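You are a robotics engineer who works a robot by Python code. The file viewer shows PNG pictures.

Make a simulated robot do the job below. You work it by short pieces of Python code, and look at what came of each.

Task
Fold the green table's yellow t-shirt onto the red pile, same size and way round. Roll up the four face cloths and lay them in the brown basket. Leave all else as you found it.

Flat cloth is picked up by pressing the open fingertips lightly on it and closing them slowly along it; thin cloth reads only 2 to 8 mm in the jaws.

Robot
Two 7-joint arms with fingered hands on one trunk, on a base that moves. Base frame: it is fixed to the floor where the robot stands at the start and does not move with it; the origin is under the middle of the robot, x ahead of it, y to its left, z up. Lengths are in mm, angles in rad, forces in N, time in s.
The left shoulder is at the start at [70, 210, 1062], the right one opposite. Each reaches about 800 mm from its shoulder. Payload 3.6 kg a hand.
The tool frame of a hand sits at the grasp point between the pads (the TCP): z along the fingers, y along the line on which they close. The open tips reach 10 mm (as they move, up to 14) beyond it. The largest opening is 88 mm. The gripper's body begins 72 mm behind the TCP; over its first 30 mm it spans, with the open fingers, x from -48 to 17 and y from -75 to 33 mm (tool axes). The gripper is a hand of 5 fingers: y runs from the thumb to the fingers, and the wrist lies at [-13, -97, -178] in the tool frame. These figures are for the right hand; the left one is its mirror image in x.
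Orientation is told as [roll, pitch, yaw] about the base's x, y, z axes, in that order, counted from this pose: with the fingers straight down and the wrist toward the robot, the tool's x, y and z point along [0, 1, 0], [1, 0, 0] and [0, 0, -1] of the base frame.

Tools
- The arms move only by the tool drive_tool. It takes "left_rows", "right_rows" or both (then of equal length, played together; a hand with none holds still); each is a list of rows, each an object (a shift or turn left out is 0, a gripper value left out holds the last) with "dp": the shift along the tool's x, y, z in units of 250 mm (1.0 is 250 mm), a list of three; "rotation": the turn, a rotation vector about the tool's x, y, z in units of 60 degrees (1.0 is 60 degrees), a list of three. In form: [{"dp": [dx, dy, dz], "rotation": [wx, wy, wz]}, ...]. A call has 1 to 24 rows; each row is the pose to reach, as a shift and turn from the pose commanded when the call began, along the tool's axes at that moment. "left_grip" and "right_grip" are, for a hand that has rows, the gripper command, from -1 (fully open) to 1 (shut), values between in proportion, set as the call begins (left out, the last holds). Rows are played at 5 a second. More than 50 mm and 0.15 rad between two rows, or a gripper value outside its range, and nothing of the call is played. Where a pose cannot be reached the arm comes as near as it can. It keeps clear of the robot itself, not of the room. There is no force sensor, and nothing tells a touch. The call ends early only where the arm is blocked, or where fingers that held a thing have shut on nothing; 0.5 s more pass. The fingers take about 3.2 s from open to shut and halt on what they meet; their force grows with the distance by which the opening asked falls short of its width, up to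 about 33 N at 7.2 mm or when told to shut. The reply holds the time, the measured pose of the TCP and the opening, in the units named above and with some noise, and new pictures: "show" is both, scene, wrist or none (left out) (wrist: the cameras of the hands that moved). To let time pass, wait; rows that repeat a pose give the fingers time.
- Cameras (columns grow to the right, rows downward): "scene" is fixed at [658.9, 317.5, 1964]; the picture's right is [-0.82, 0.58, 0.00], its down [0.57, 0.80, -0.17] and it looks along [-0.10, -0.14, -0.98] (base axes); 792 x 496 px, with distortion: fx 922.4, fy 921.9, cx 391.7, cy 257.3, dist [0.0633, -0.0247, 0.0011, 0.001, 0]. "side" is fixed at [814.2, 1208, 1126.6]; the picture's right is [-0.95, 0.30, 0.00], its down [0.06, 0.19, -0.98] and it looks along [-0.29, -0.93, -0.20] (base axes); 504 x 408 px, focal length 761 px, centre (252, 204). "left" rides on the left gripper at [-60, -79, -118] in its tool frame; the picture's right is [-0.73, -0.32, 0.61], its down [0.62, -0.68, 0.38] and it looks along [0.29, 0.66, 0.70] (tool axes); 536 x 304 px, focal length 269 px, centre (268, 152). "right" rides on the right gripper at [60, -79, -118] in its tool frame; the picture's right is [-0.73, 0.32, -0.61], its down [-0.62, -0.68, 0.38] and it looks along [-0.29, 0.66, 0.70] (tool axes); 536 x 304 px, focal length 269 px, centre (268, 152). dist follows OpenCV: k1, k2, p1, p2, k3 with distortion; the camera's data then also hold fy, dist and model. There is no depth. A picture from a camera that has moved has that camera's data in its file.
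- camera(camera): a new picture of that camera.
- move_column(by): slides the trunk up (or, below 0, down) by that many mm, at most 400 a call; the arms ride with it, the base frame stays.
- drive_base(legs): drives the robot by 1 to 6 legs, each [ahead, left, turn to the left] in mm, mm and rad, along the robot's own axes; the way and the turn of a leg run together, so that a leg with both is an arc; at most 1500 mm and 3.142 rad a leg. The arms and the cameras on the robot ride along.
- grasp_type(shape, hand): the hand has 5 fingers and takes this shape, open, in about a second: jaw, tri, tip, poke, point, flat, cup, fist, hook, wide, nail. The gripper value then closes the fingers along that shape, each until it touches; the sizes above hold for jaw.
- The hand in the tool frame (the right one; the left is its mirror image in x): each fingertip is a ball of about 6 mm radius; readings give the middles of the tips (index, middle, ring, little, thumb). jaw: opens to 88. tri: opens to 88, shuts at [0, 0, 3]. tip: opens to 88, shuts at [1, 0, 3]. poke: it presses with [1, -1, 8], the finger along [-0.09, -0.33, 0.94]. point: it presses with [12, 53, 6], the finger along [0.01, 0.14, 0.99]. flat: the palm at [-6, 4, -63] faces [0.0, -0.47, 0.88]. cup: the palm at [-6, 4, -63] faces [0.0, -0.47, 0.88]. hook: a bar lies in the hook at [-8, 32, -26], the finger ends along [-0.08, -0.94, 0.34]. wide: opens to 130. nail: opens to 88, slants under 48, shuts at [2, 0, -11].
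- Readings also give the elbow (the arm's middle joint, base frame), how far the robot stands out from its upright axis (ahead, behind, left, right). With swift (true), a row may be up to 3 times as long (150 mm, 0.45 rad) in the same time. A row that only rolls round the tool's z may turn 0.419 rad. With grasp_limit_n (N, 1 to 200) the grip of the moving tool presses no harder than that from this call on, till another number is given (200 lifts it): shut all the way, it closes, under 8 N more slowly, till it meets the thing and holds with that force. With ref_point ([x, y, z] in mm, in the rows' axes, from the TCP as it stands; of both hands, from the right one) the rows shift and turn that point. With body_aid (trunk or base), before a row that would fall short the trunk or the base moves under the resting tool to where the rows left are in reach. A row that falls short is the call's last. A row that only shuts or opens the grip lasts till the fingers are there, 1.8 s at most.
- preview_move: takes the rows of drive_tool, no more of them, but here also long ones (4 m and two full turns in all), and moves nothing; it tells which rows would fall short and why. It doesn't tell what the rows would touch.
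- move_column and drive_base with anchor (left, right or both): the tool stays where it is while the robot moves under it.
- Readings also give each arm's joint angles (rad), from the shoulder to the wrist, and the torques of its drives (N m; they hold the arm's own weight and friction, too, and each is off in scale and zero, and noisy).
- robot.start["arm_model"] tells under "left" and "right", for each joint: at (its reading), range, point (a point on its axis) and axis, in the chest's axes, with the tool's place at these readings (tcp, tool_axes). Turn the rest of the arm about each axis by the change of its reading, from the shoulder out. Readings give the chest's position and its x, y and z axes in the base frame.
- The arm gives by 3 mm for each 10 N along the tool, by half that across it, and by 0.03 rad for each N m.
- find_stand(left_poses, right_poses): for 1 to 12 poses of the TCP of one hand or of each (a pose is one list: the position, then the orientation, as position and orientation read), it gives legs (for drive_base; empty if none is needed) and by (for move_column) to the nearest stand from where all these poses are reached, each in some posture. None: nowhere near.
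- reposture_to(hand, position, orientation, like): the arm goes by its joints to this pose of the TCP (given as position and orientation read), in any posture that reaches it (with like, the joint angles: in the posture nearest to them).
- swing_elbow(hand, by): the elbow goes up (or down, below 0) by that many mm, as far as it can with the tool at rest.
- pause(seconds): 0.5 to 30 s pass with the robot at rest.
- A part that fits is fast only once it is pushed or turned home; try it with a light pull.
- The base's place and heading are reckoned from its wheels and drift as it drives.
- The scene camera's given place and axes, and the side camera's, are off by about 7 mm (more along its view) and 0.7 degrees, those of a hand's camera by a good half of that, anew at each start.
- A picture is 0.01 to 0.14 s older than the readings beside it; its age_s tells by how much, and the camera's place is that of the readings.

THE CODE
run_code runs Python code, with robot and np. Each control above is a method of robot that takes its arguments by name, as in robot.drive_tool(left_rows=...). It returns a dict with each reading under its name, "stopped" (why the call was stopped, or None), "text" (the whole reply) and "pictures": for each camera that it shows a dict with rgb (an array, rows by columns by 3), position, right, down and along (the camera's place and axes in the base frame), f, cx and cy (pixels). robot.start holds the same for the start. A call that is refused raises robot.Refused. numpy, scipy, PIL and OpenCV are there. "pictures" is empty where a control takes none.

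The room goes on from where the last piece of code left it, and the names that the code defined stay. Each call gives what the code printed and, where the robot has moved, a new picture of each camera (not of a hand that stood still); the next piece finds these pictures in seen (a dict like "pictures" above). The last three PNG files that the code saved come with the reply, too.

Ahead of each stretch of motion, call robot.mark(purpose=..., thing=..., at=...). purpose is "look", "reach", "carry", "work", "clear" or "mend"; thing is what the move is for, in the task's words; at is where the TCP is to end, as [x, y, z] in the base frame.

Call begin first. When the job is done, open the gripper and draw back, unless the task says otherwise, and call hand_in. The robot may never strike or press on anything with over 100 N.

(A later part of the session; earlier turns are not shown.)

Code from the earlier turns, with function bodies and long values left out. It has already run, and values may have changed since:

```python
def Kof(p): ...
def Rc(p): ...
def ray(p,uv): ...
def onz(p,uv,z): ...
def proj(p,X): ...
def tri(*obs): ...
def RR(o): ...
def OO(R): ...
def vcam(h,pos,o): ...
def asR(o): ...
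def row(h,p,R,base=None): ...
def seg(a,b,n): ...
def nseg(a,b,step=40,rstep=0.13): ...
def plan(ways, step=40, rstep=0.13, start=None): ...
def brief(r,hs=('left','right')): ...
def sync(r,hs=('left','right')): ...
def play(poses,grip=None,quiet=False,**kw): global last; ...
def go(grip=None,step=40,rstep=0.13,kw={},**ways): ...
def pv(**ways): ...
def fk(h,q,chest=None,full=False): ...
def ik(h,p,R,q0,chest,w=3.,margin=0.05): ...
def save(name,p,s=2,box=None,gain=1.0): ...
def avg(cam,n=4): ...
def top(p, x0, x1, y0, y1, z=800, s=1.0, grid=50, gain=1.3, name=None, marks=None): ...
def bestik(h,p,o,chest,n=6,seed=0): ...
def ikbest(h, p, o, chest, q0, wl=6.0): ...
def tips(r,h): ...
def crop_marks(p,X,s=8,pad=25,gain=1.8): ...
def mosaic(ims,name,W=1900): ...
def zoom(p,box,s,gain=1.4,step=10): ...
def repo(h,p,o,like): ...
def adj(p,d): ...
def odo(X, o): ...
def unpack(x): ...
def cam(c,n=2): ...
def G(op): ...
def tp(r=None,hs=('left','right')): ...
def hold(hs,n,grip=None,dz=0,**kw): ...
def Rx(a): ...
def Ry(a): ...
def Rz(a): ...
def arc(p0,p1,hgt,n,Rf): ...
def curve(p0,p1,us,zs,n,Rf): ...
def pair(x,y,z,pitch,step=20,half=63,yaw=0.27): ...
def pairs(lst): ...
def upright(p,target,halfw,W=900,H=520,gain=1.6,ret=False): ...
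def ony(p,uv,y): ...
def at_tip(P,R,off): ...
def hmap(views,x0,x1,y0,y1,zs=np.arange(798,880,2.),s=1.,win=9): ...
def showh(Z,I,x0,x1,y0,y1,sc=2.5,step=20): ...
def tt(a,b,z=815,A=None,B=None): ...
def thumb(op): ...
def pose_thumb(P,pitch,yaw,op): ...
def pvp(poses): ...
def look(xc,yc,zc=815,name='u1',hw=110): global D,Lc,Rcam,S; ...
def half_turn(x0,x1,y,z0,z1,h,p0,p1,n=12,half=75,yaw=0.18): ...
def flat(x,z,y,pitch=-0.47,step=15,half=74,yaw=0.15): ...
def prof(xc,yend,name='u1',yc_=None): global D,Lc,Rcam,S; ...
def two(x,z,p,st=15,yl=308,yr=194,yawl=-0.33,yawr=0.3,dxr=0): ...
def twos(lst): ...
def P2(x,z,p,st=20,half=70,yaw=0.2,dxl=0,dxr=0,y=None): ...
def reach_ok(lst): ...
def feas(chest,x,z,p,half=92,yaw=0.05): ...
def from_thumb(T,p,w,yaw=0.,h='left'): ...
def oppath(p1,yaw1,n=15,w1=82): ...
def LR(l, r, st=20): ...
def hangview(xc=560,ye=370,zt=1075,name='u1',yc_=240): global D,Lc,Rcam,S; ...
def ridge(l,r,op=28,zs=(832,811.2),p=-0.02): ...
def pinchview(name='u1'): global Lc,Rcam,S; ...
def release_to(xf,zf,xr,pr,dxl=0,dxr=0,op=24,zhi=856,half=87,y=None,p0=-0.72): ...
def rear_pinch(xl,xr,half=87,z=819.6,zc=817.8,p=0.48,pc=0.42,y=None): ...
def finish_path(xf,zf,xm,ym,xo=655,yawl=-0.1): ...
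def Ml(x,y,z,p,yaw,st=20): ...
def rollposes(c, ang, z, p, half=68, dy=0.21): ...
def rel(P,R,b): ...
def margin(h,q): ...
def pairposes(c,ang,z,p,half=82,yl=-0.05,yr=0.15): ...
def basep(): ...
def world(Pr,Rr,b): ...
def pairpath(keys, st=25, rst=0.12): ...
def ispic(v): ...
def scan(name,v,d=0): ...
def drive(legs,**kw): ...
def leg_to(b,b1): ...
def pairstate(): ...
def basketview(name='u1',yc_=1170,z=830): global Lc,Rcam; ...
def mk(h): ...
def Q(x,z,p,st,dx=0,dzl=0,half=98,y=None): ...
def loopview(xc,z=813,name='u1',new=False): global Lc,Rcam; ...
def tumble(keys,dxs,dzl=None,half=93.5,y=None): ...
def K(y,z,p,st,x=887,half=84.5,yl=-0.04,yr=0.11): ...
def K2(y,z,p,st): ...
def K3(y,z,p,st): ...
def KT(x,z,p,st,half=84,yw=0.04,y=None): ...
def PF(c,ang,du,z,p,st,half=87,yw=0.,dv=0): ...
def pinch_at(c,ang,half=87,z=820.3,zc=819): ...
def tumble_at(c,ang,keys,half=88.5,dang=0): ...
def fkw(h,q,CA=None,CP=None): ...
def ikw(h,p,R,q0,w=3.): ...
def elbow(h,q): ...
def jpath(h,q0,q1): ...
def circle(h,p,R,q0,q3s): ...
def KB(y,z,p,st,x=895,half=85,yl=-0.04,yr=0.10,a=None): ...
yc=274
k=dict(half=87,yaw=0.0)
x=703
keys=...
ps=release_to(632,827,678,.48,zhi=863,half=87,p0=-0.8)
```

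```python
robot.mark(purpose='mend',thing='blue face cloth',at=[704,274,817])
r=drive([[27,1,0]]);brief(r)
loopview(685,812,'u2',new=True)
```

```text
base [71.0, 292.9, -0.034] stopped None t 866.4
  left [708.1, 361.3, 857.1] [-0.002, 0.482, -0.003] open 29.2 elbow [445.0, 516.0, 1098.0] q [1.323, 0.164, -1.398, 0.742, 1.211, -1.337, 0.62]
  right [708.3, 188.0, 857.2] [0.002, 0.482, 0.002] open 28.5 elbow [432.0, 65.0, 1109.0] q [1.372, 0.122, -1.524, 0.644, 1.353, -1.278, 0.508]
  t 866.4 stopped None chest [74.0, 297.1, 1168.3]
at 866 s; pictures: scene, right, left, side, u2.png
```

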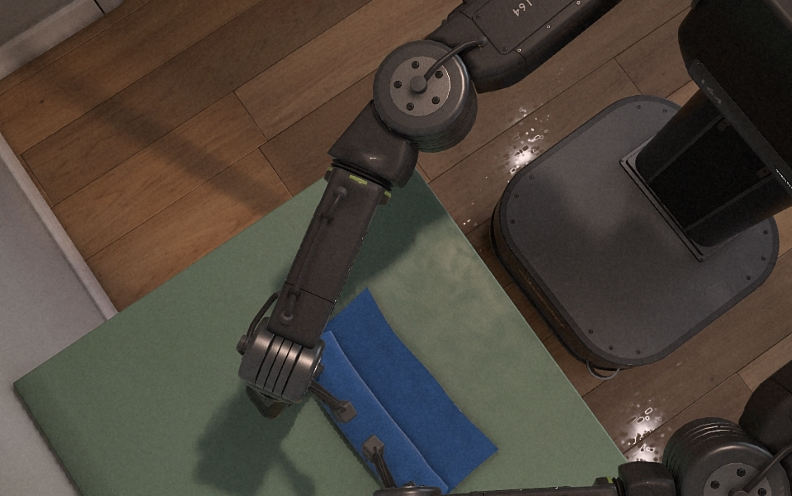

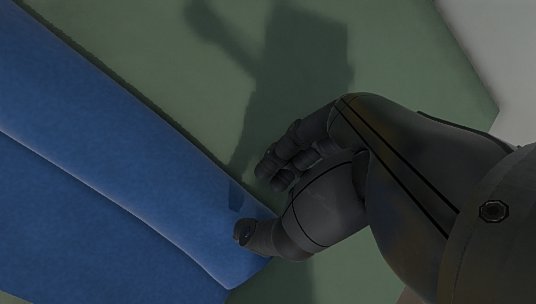

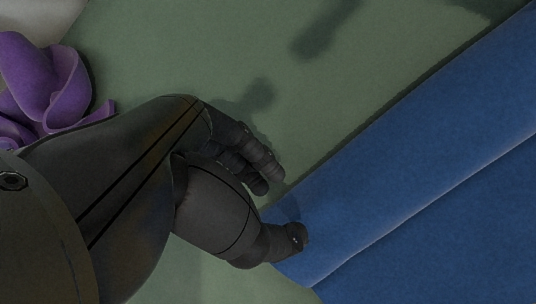

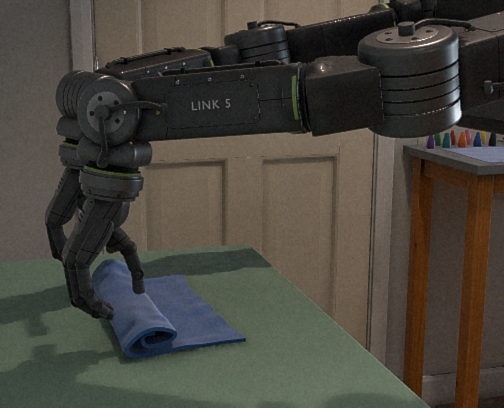

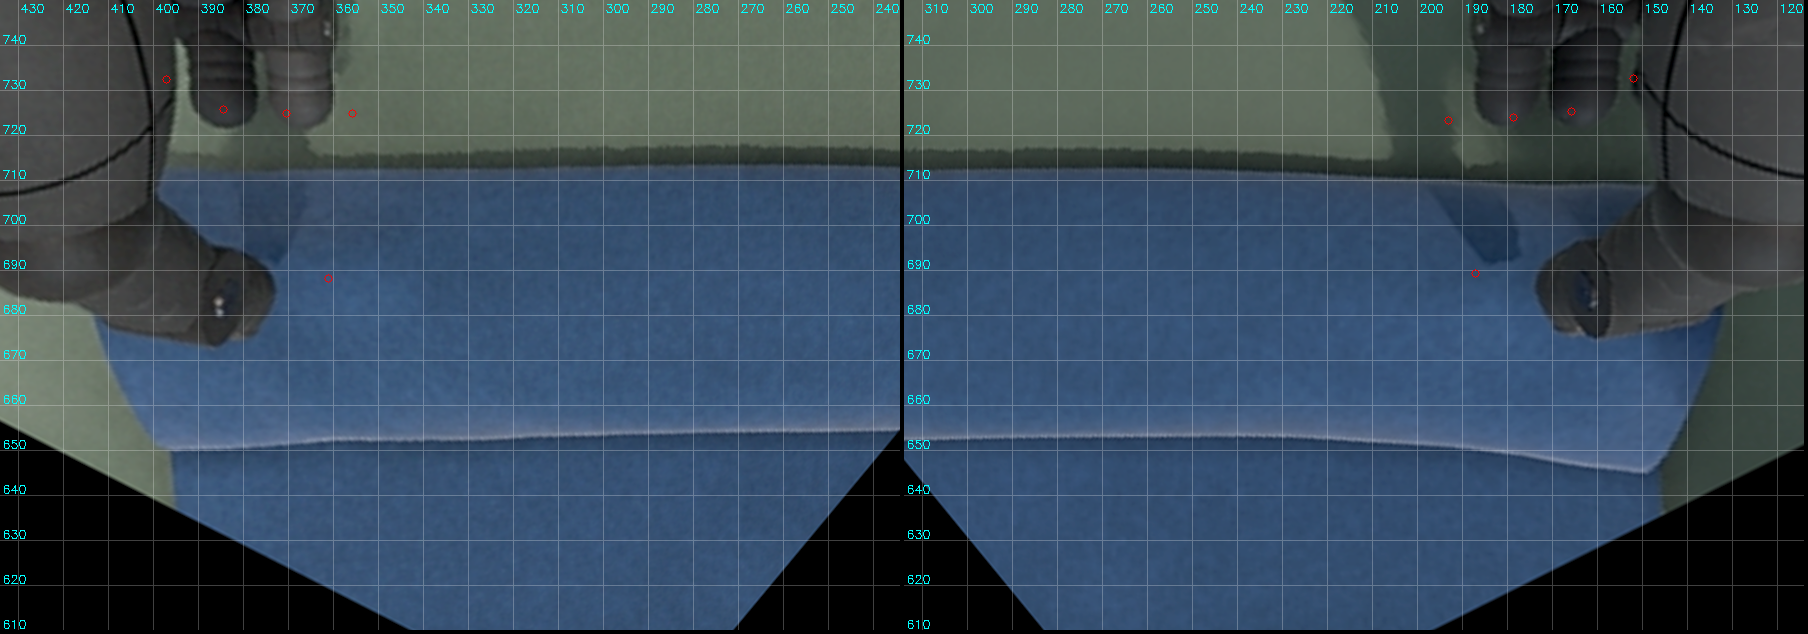

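```python
k=dict(half=87,yaw=0.0,dxl=1.5,dxr=-1.5)
if pvp(plan(twos([P2(707,835,.48,11,**k),P2(705,819,.48,7,**k),P2(705,816.6,.42,7,**k)]))):
    r=rear_pinch(706.5,703.5,half=87,z=819,zc=816.6)
    prof(690,yc+128+30,'u1',yc_=yc+25)
```

```text
left [704.1, 361.3, 818.4] [-0.002, 0.421, -0.002] open 0.0 elbow [441.0, 525.0, 1082.0] q [1.278, 0.194, -1.491, 0.801, 1.201, -1.208, 0.691]
  right [701.5, 187.0, 818.9] [0.0, 0.422, 0.002] open 0.0 elbow [426.0, 49.0, 1087.0] q [1.302, 0.175, -1.543, 0.75, 1.274, -1.175, 0.59]
  t 870.9 stopped None chest [72.1, 297.2, 1167.9]
   left tool tips [[-4.5, 3.2, 4.0], [10.7, 3.4, 4.3], [22.6, -0.5, -0.4], [36.2, 0.0, -9.3], [-0.6, -12.1, 3.6]] 
      z bottoms [807.4 807.1 812.9 820.8 814.1] tq [16.52, 0.41, 3.31, -0.17, -0.28, 0.05, -0.12]
   right tool tips [[4.6, 2.9, 3.4], [-10.3, 1.7, 5.4], [-22.9, -0.4, 0.0], [-37.1, -0.2, -10.4], [0.7, -18.3, 4.2]] 
      z bottoms [808.6 807.3 813.1 822.5 816.6] tq [13.85, 0.41, 2.98, 0.48, -0.07, -0.16, -0.07]
at 871 s; pictures: scene, right, left, side, u1.png
```

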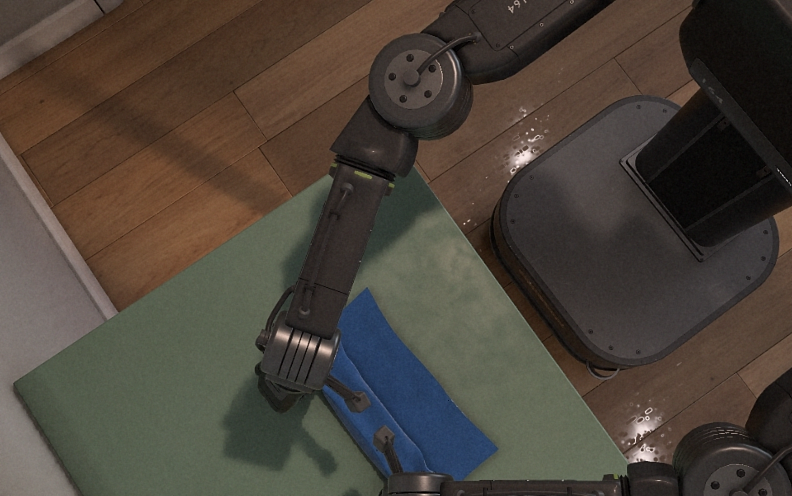

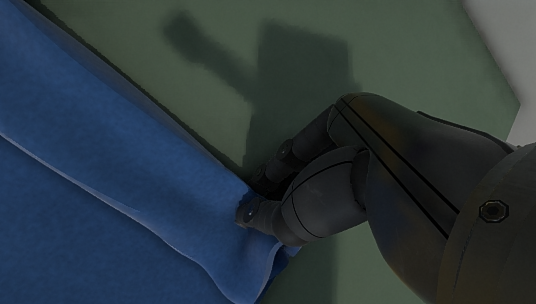

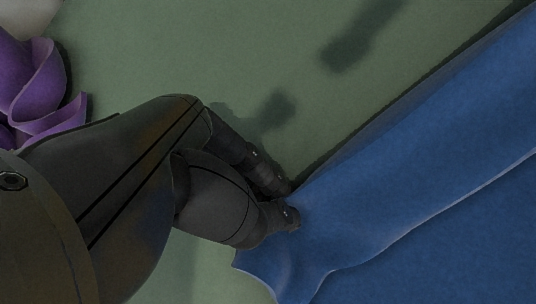

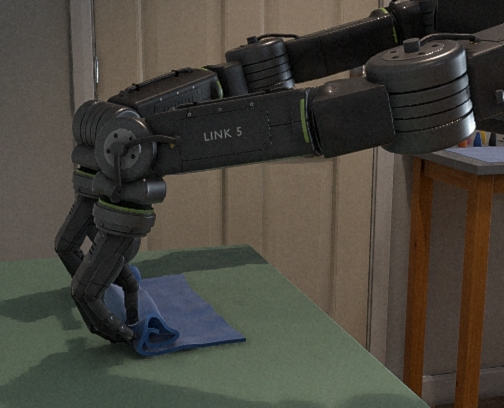

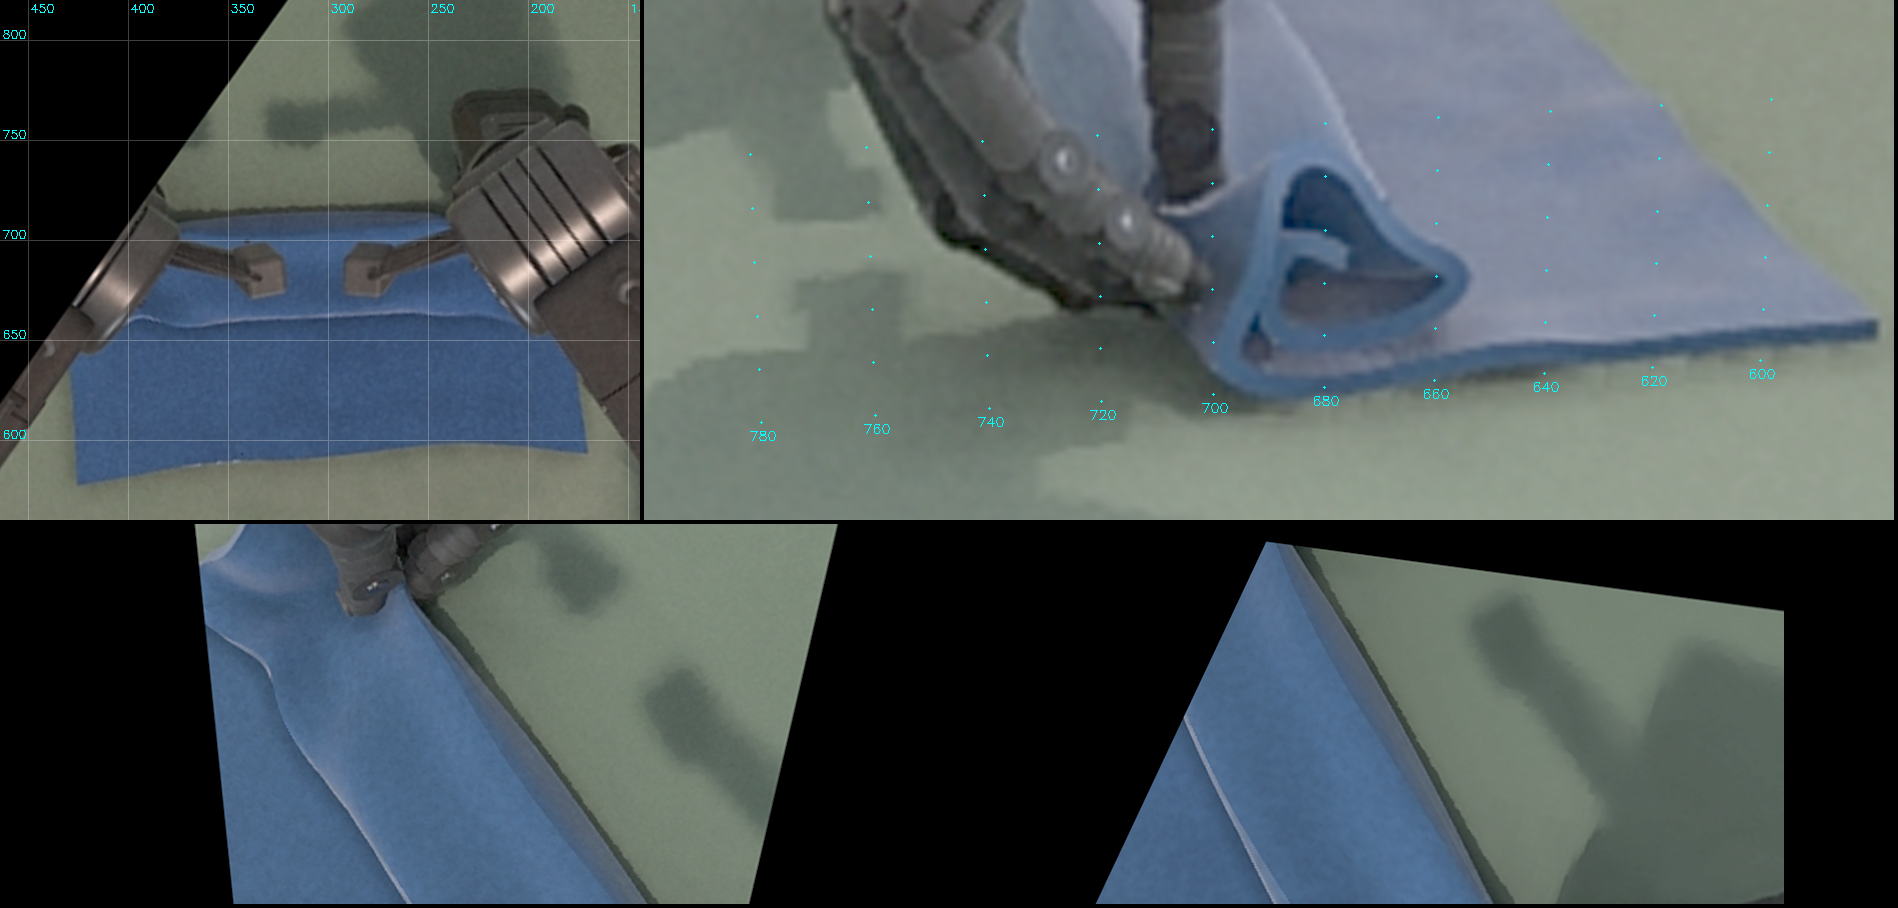

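```python
x=704
keys=[(x+1,828,.15,12),(x-7,842,-.27,12),(x-24,853,-.7,12),(x-44,855,-.84,11),(x-60,848,-.86,11),(x-75,837,-.87,10),(x-88,827,-.85,8)]
ps=tumble(keys,[-1,-1,0,0,0,0,0],half=88.5)
robot.mark(purpose='work',thing='blue face cloth',at=[616,274,827])
if pvp(ps):
    r=play(ps);tp()
    prof(650,yc+128+30,'u1',yc_=yc+25)
```

```text
left [613.7, 362.3, 828.3] [-0.007, -0.853, 0.005] open 0.0 elbow [328.0, 641.0, 961.0] q [0.703, 0.576, -1.517, 1.789, -0.803, -1.318, 1.799]
  right [614.3, 185.2, 828.1] [0.003, -0.857, -0.003] open 0.0 elbow [304.0, -79.0, 974.0] q [0.744, 0.63, -1.55, 1.789, -0.806, -1.227, 1.852]
  t 876.3 stopped None chest [70.4, 297.0, 1168.4]
   left tool tips [[-6.0, 6.3, 4.8], [8.3, 5.5, 5.4], [22.6, -0.5, -0.4], [36.2, 0.0, -9.3], [-2.1, -5.5, 2.0]] 
      z bottoms [823.9 822.9 822.1 828.3 816.9] tq [9.96, 1.62, 3.85, 2.28, -0.52, -0.28, -0.05]
   right tool tips [[5.9, 7.5, 5.1], [-10.0, 3.8, 6.9], [-22.9, -0.4, 0.0], [-37.1, -0.2, -10.4], [2.8, -5.7, 1.1]] 
      z bottoms [824.4 820.4 821.8 828.7 817.1] tq [9.16, 1.47, 4.34, 2.38, -0.55, -0.2, -0.01]
at 876 s; pictures: scene, right, left, side, u1.png
```

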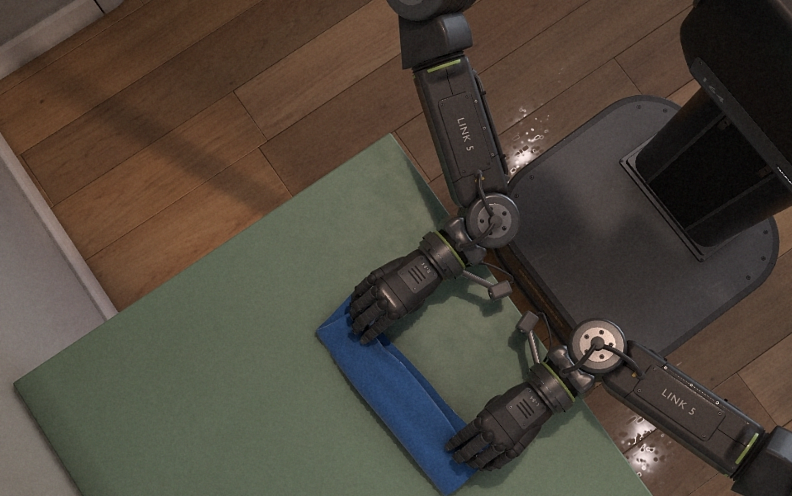

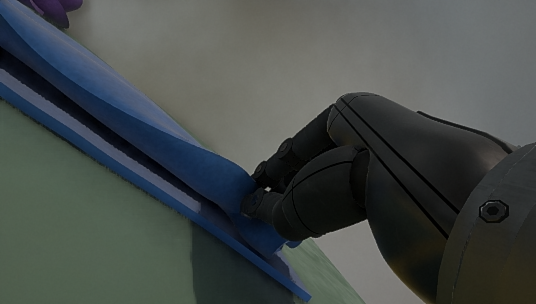

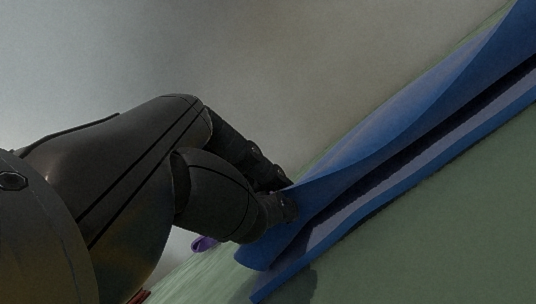

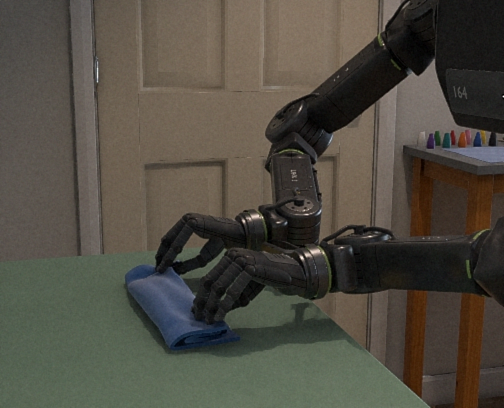

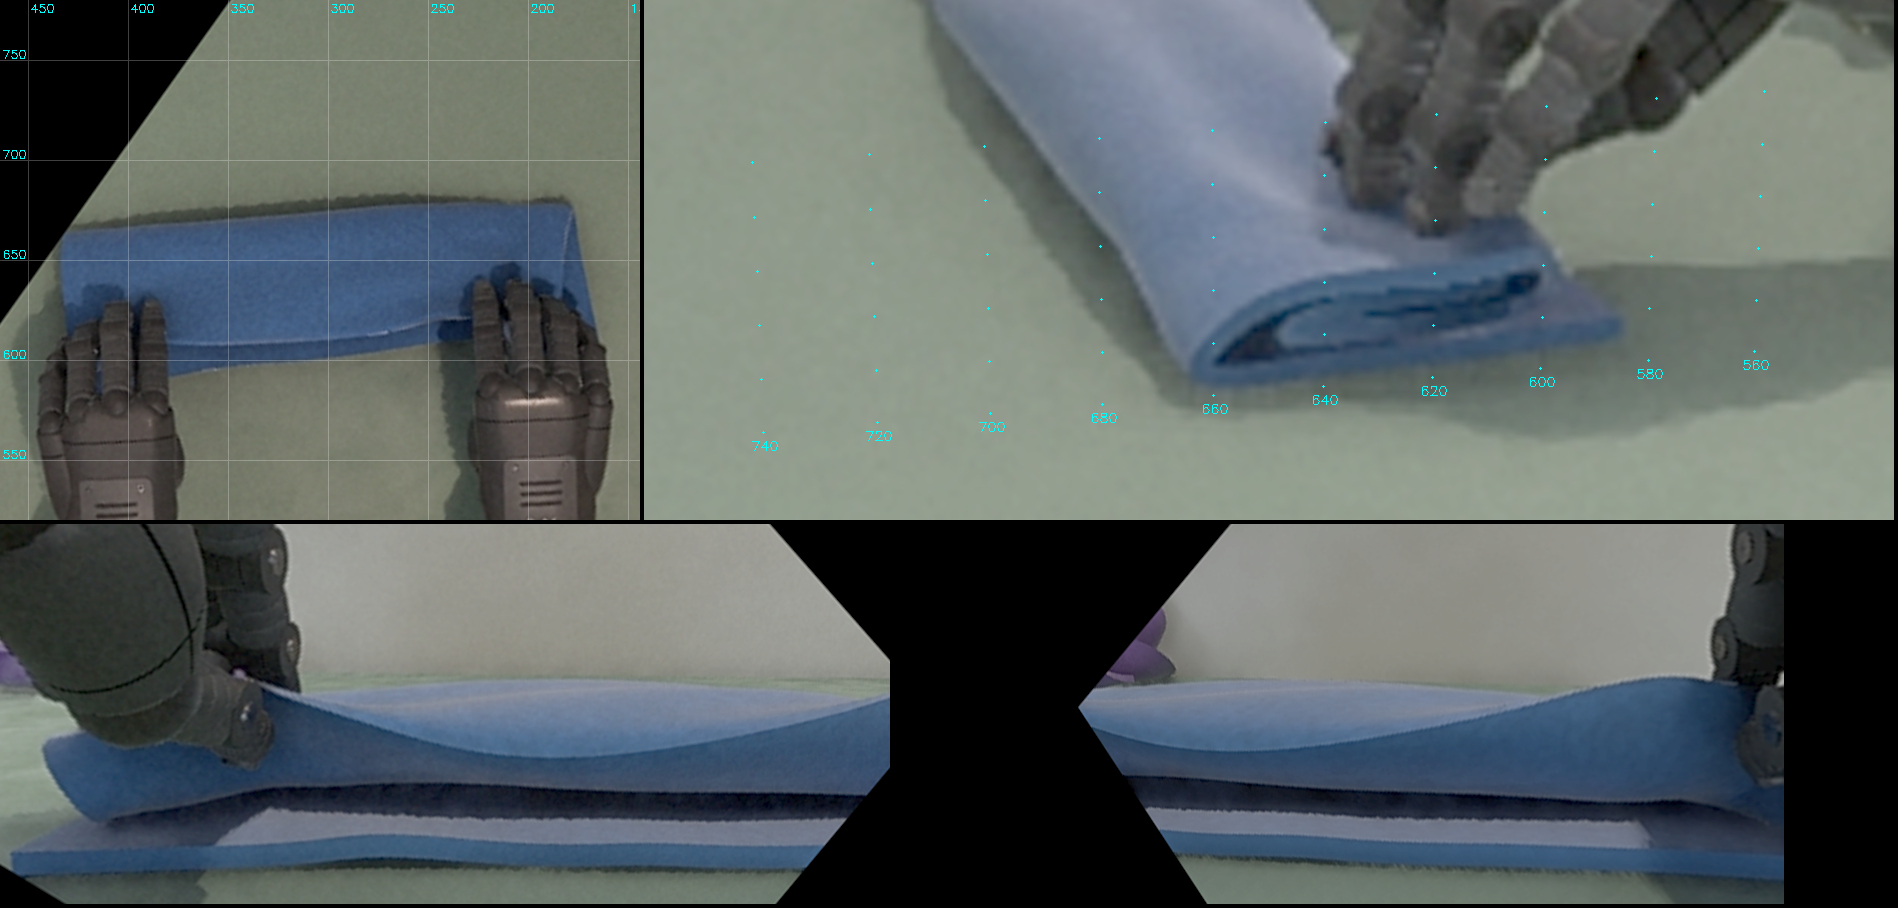

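```python
k0=dict(half=88.5,yaw=0.0);k=dict(half=87,yaw=0.0)
ps=plan(twos([P2(611,834,-0.83,2.1,**k0),P2(601,842,-0.78,7,**k0),P2(606,868,-0.5,15,**k0),P2(636,874,0.0,15,**k),P2(670,862,.48,15,**k)]),rstep=0.14)
robot.mark(purpose='reach',thing='blue face cloth',at=[670,274,862])
if pvp(ps):
    play(ps,{'left':G(27),'right':G(27)})
    prof(650,yc+128+30,'u1',yc_=yc+25);loopview(650,817,'u2')
```

```text
left [667.7, 361.1, 862.9] [-0.005, 0.48, -0.003] open 28.9 elbow [440.0, 565.0, 1100.0] q [1.332, 0.325, -1.478, 1.1, 1.241, -1.361, 0.826]
  right [668.6, 187.4, 863.6] [-0.004, 0.48, -0.002] open 28.9 elbow [423.0, 10.0, 1110.0] q [1.374, 0.305, -1.55, 1.044, 1.311, -1.318, 0.731]
  t 880.5 stopped None chest [72.1, 297.1, 1167.9]
at 881 s; pictures: scene, right, left, side, u1.png, u2.png
```

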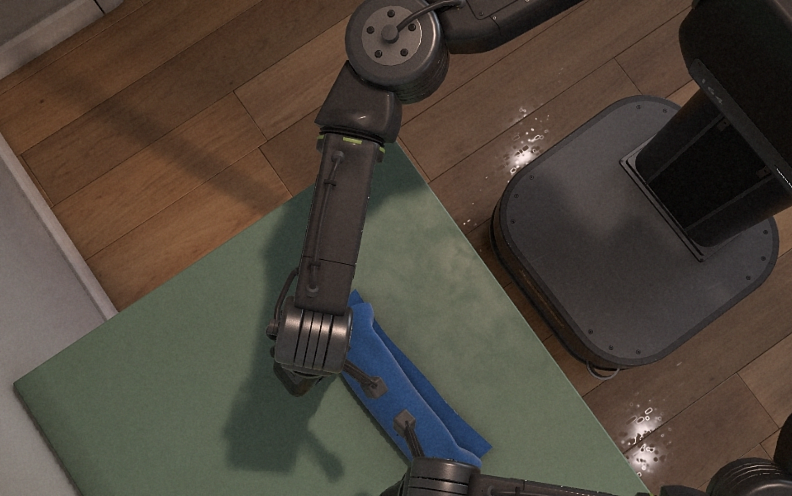

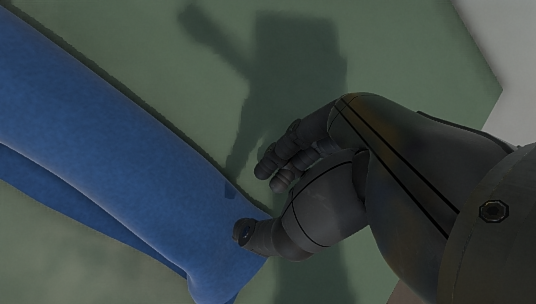

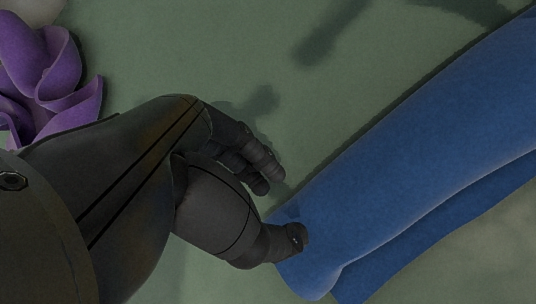

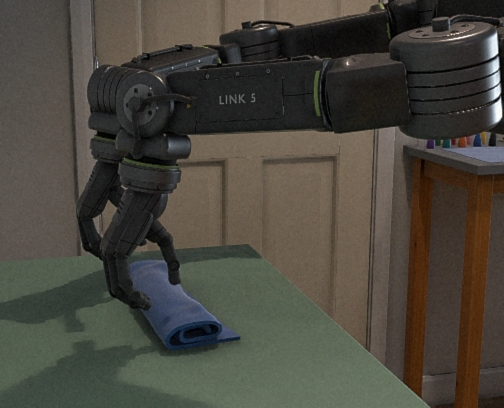

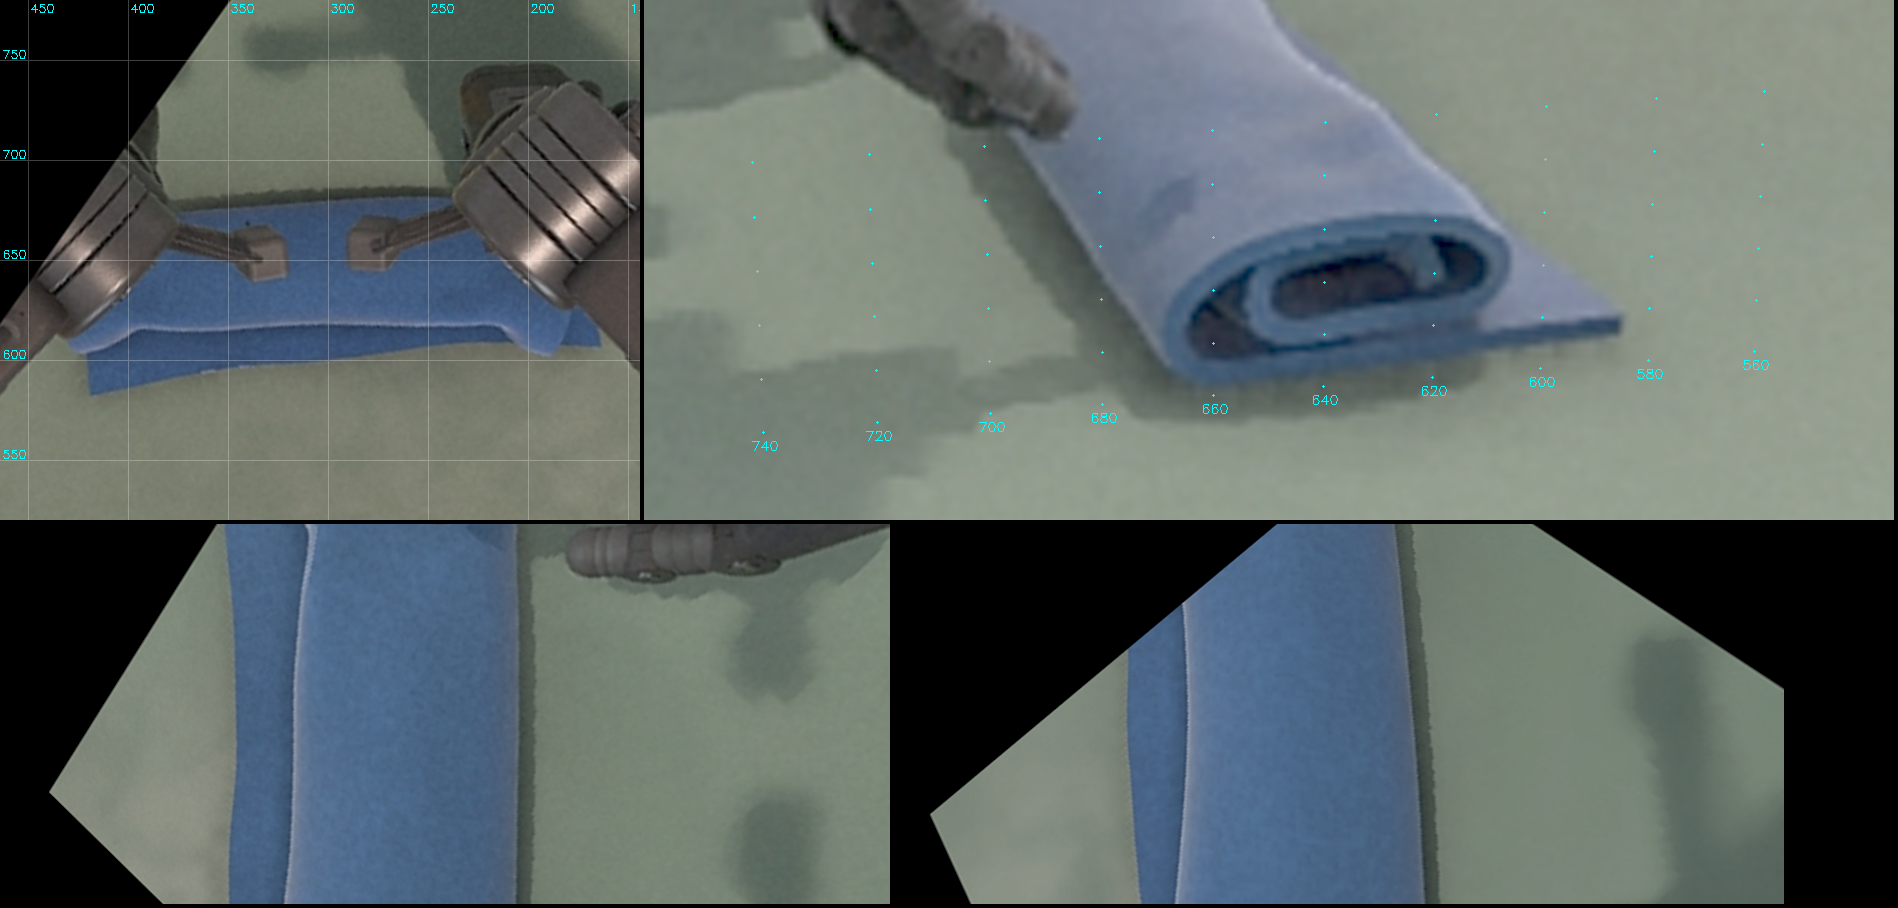

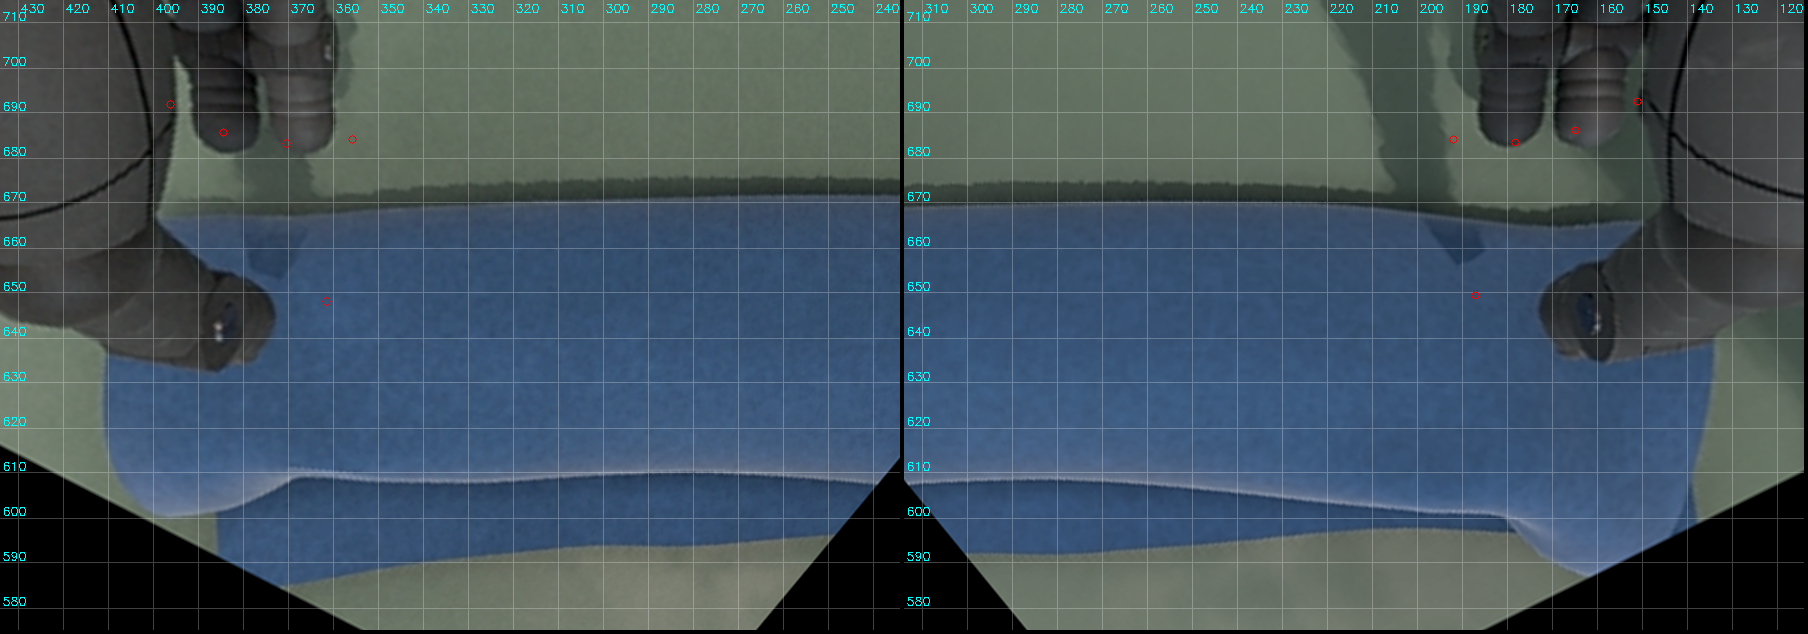

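```python
robot.mark(purpose='reach',thing='blue face cloth',at=[660,274,818])
r=drive([[-42,-1.2,0]],anchor='both');brief(r)
loopview(650,815,'u2',new=True)
```

```text
base [26.9, 293.1, -0.035] stopped None t 882.2
  left [670.4, 360.9, 862.4] [0.002, 0.478, -0.002] open 28.9 elbow [406.0, 511.0, 1105.0] q [1.353, 0.147, -1.447, 0.703, 1.262, -1.323, 0.606]
  right [671.2, 186.8, 862.1] [-0.004, 0.48, -0.002] open 28.9 elbow [392.0, 73.0, 1111.0] q [1.377, 0.096, -1.506, 0.588, 1.346, -1.285, 0.476]
  t 882.2 stopped None chest [31.8, 297.4, 1167.8]
at 882 s; pictures: scene, side, u2.png
```

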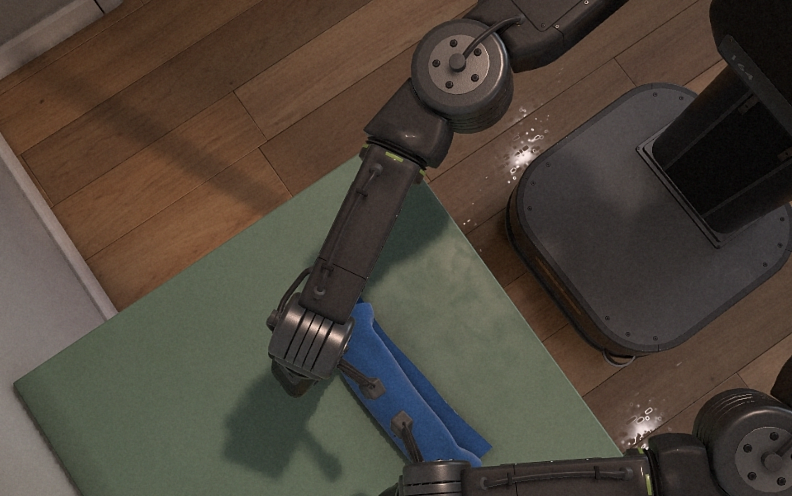

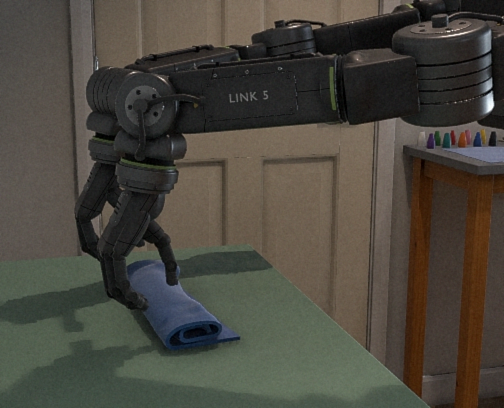

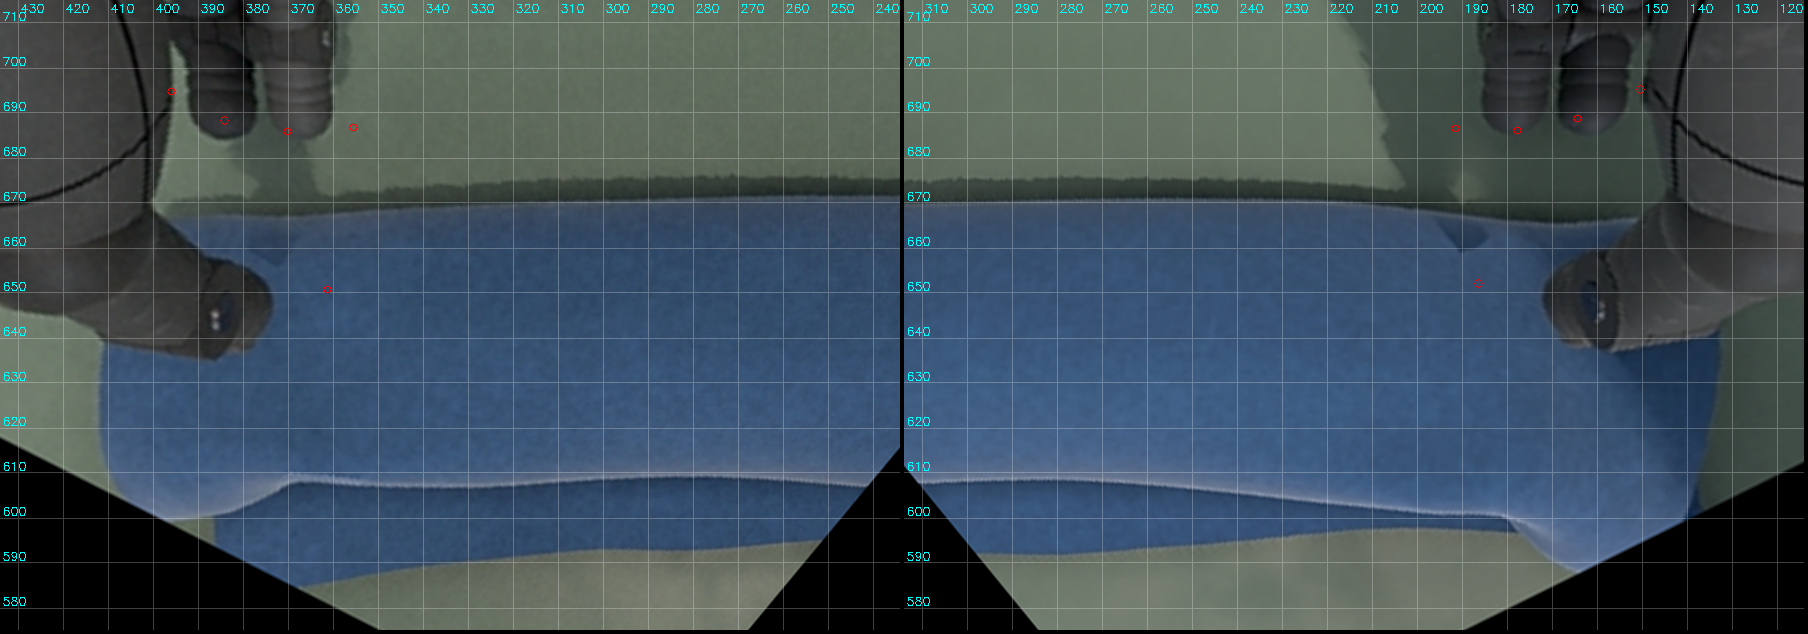

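```python
k=dict(half=87,yaw=0.0,dxl=0.5,dxr=-0.5)
if pvp(plan(twos([P2(662,835,.48,11,**k),P2(660,819.3,.48,7,**k),P2(660,817.3,.42,7,**k)]))):
    r=rear_pinch(660.5,659.5,half=87,z=819.3,zc=817.3)
    prof(650,yc+128+30,'u1',yc_=yc+25)
```

```text
left [659.0, 361.1, 818.3] [0.0, 0.422, -0.002] open 2.7 elbow [398.0, 530.0, 1079.0] q [1.267, 0.208, -1.47, 0.838, 1.173, -1.223, 0.709]
  right [657.1, 186.7, 818.3] [0.0, 0.421, 0.0] open 2.0 elbow [383.0, 44.0, 1085.0] q [1.295, 0.194, -1.531, 0.791, 1.251, -1.182, 0.613]
  t 886.3 stopped None chest [31.0, 297.4, 1167.8]
   left tool tips [[-4.9, 3.9, 2.8], [8.5, 1.3, 3.0], [22.7, -1.0, -0.3], [36.4, 0.0, -9.7], [-1.1, -14.6, 2.6]] 
      z bottoms [808.1 809.  813.  821.1 815.9] tq [15.41, 1.62, 3.14, 0.23, -0.28, -0.01, -0.11]
   right tool tips [[5.6, 3.1, 4.0], [-9.8, 6.8, 4.3], [-23.0, -1.3, 1.2], [-36.2, 0.1, -9.8], [1.5, -16.6, 3.3]] 
      z bottoms [807.4 805.6 811.7 821.2 816.1] tq [14.25, -0.04, 3.88, 0.36, -0.18, -0.12, -0.08]
at 887 s; pictures: scene, right, left, side, u1.png
```

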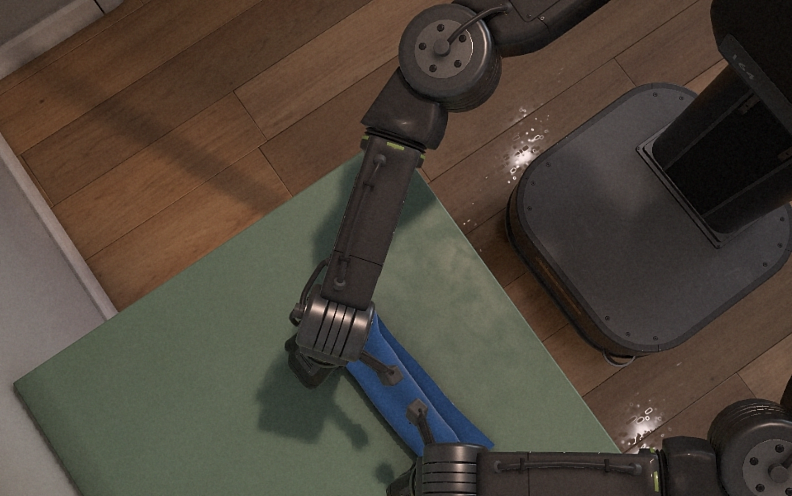

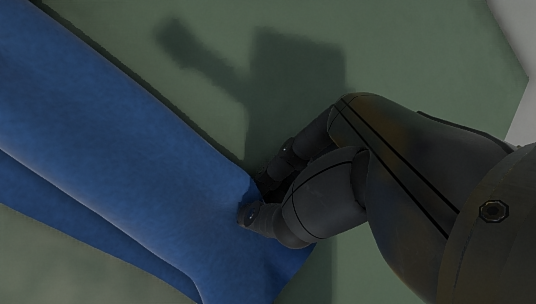

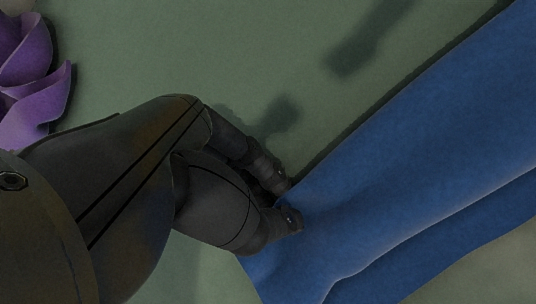

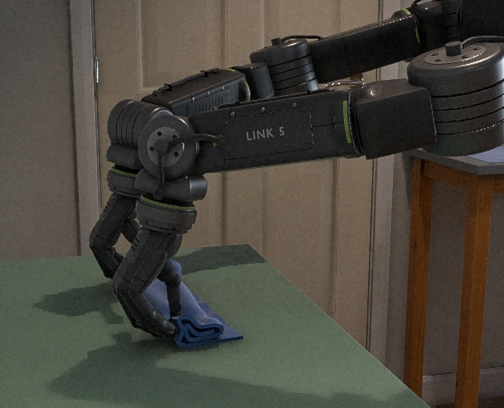

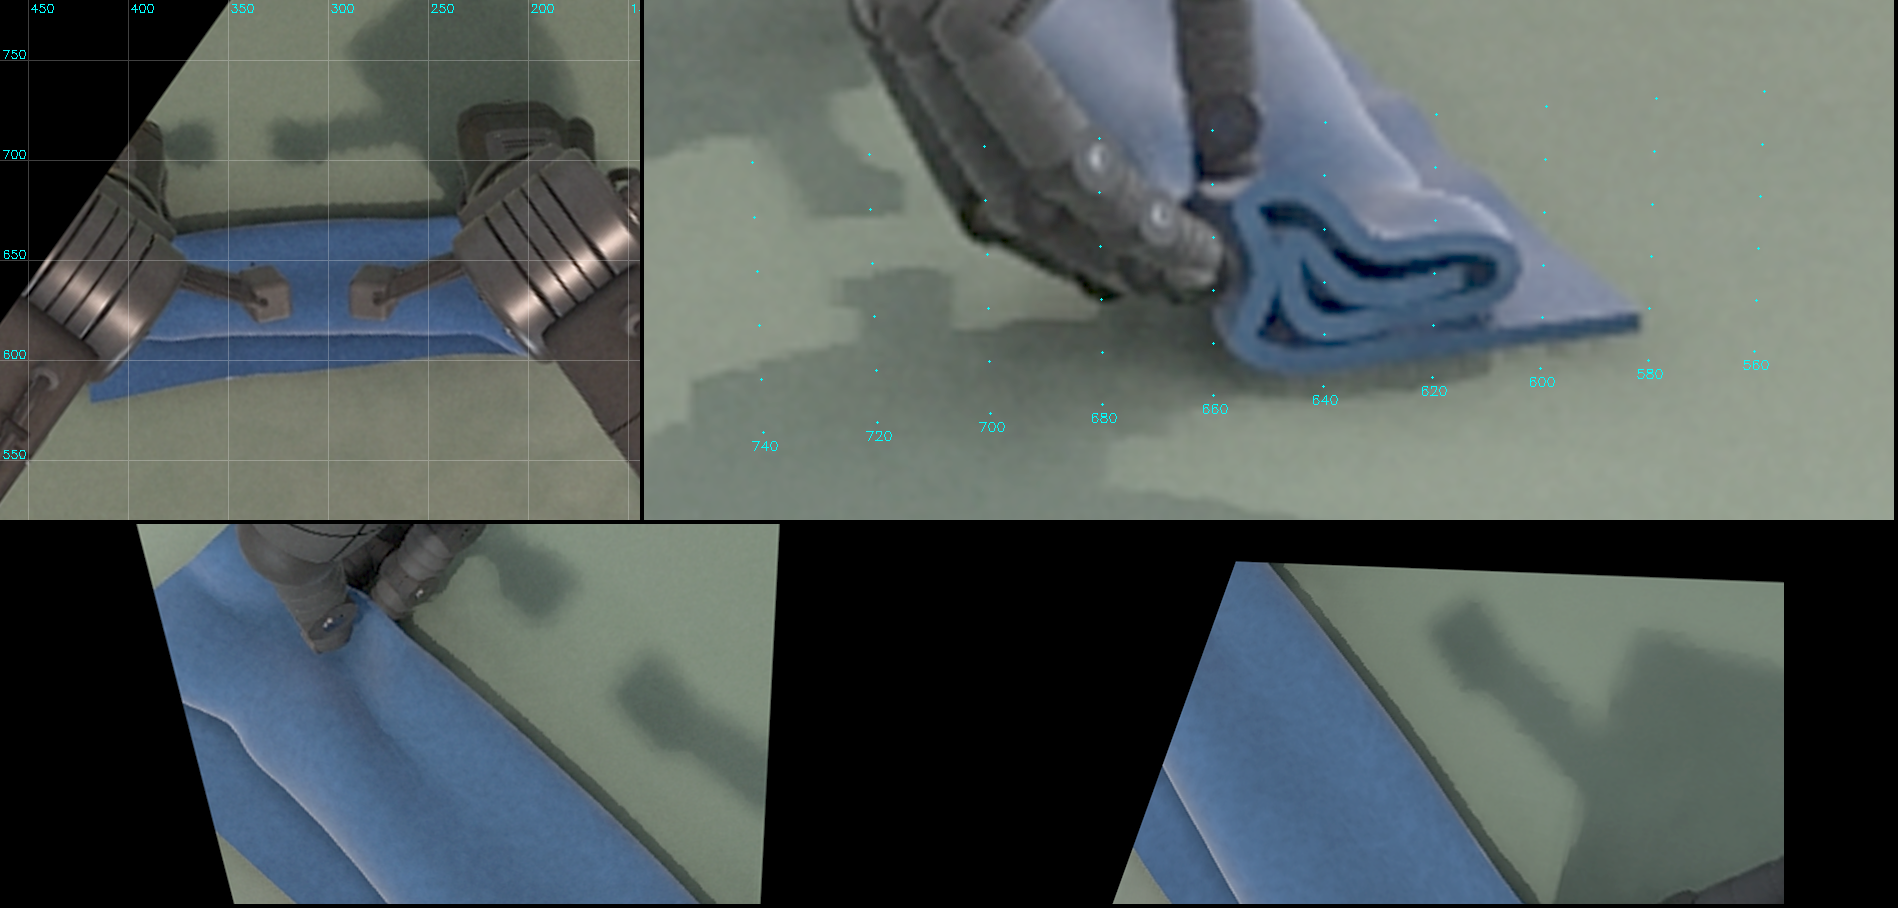

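```python
x=659
keys=[(x+1,828,.15,12),(x-8,843,-.27,12),(x-26,855,-.7,12),(x-47,858,-.84,11),(x-64,851,-.86,11),(x-79,839,-.87,10),(x-91,828,-.85,8)]
ps=tumble(keys,[0,0,0,0,-1,-1,-1],half=88)
robot.mark(purpose='work',thing='blue face cloth',at=[568,274,828])
if pvp(ps):
    r=play(ps);tp()
    prof(600,yc+128+30,'u1',yc_=yc+25)
```

```text
left [566.9, 361.6, 829.2] [0.0, -0.85, -0.002] open 0.0 elbow [284.1, 642.0, 959.0] q [0.689, 0.579, -1.508, 1.812, -0.805, -1.328, 1.778]
  right [564.0, 185.5, 829.1] [0.002, -0.852, 0.004] open 0.0 elbow [253.0, -82.0, 968.0] q [0.698, 0.644, -1.508, 1.827, -0.822, -1.22, 1.815]
  t 890.8 stopped None chest [29.4, 297.5, 1167.6]
   left tool tips [[-6.2, 6.1, 5.5], [10.0, 2.6, 5.1], [23.6, -1.5, 0.0], [36.4, 0.0, -9.7], [-1.6, -7.9, 2.2]] 
      z bottoms [824.2 821.8 822.1 829.6 815.8] tq [9.61, 2.12, 3.6, 1.98, -0.58, -0.46, -0.05]
   right tool tips [[5.7, 7.0, 4.7], [-10.6, 4.3, 5.6], [-23.0, -1.3, 1.2], [-34.9, -0.3, -9.5], [2.3, -6.4, 1.2]] 
      z bottoms [825.3 822.6 821.3 829.1 817.5] tq [8.27, 2.57, 4.35, 2.49, -0.55, -0.47, 0.02]
at 891 s; pictures: scene, right, left, side, u1.png
```

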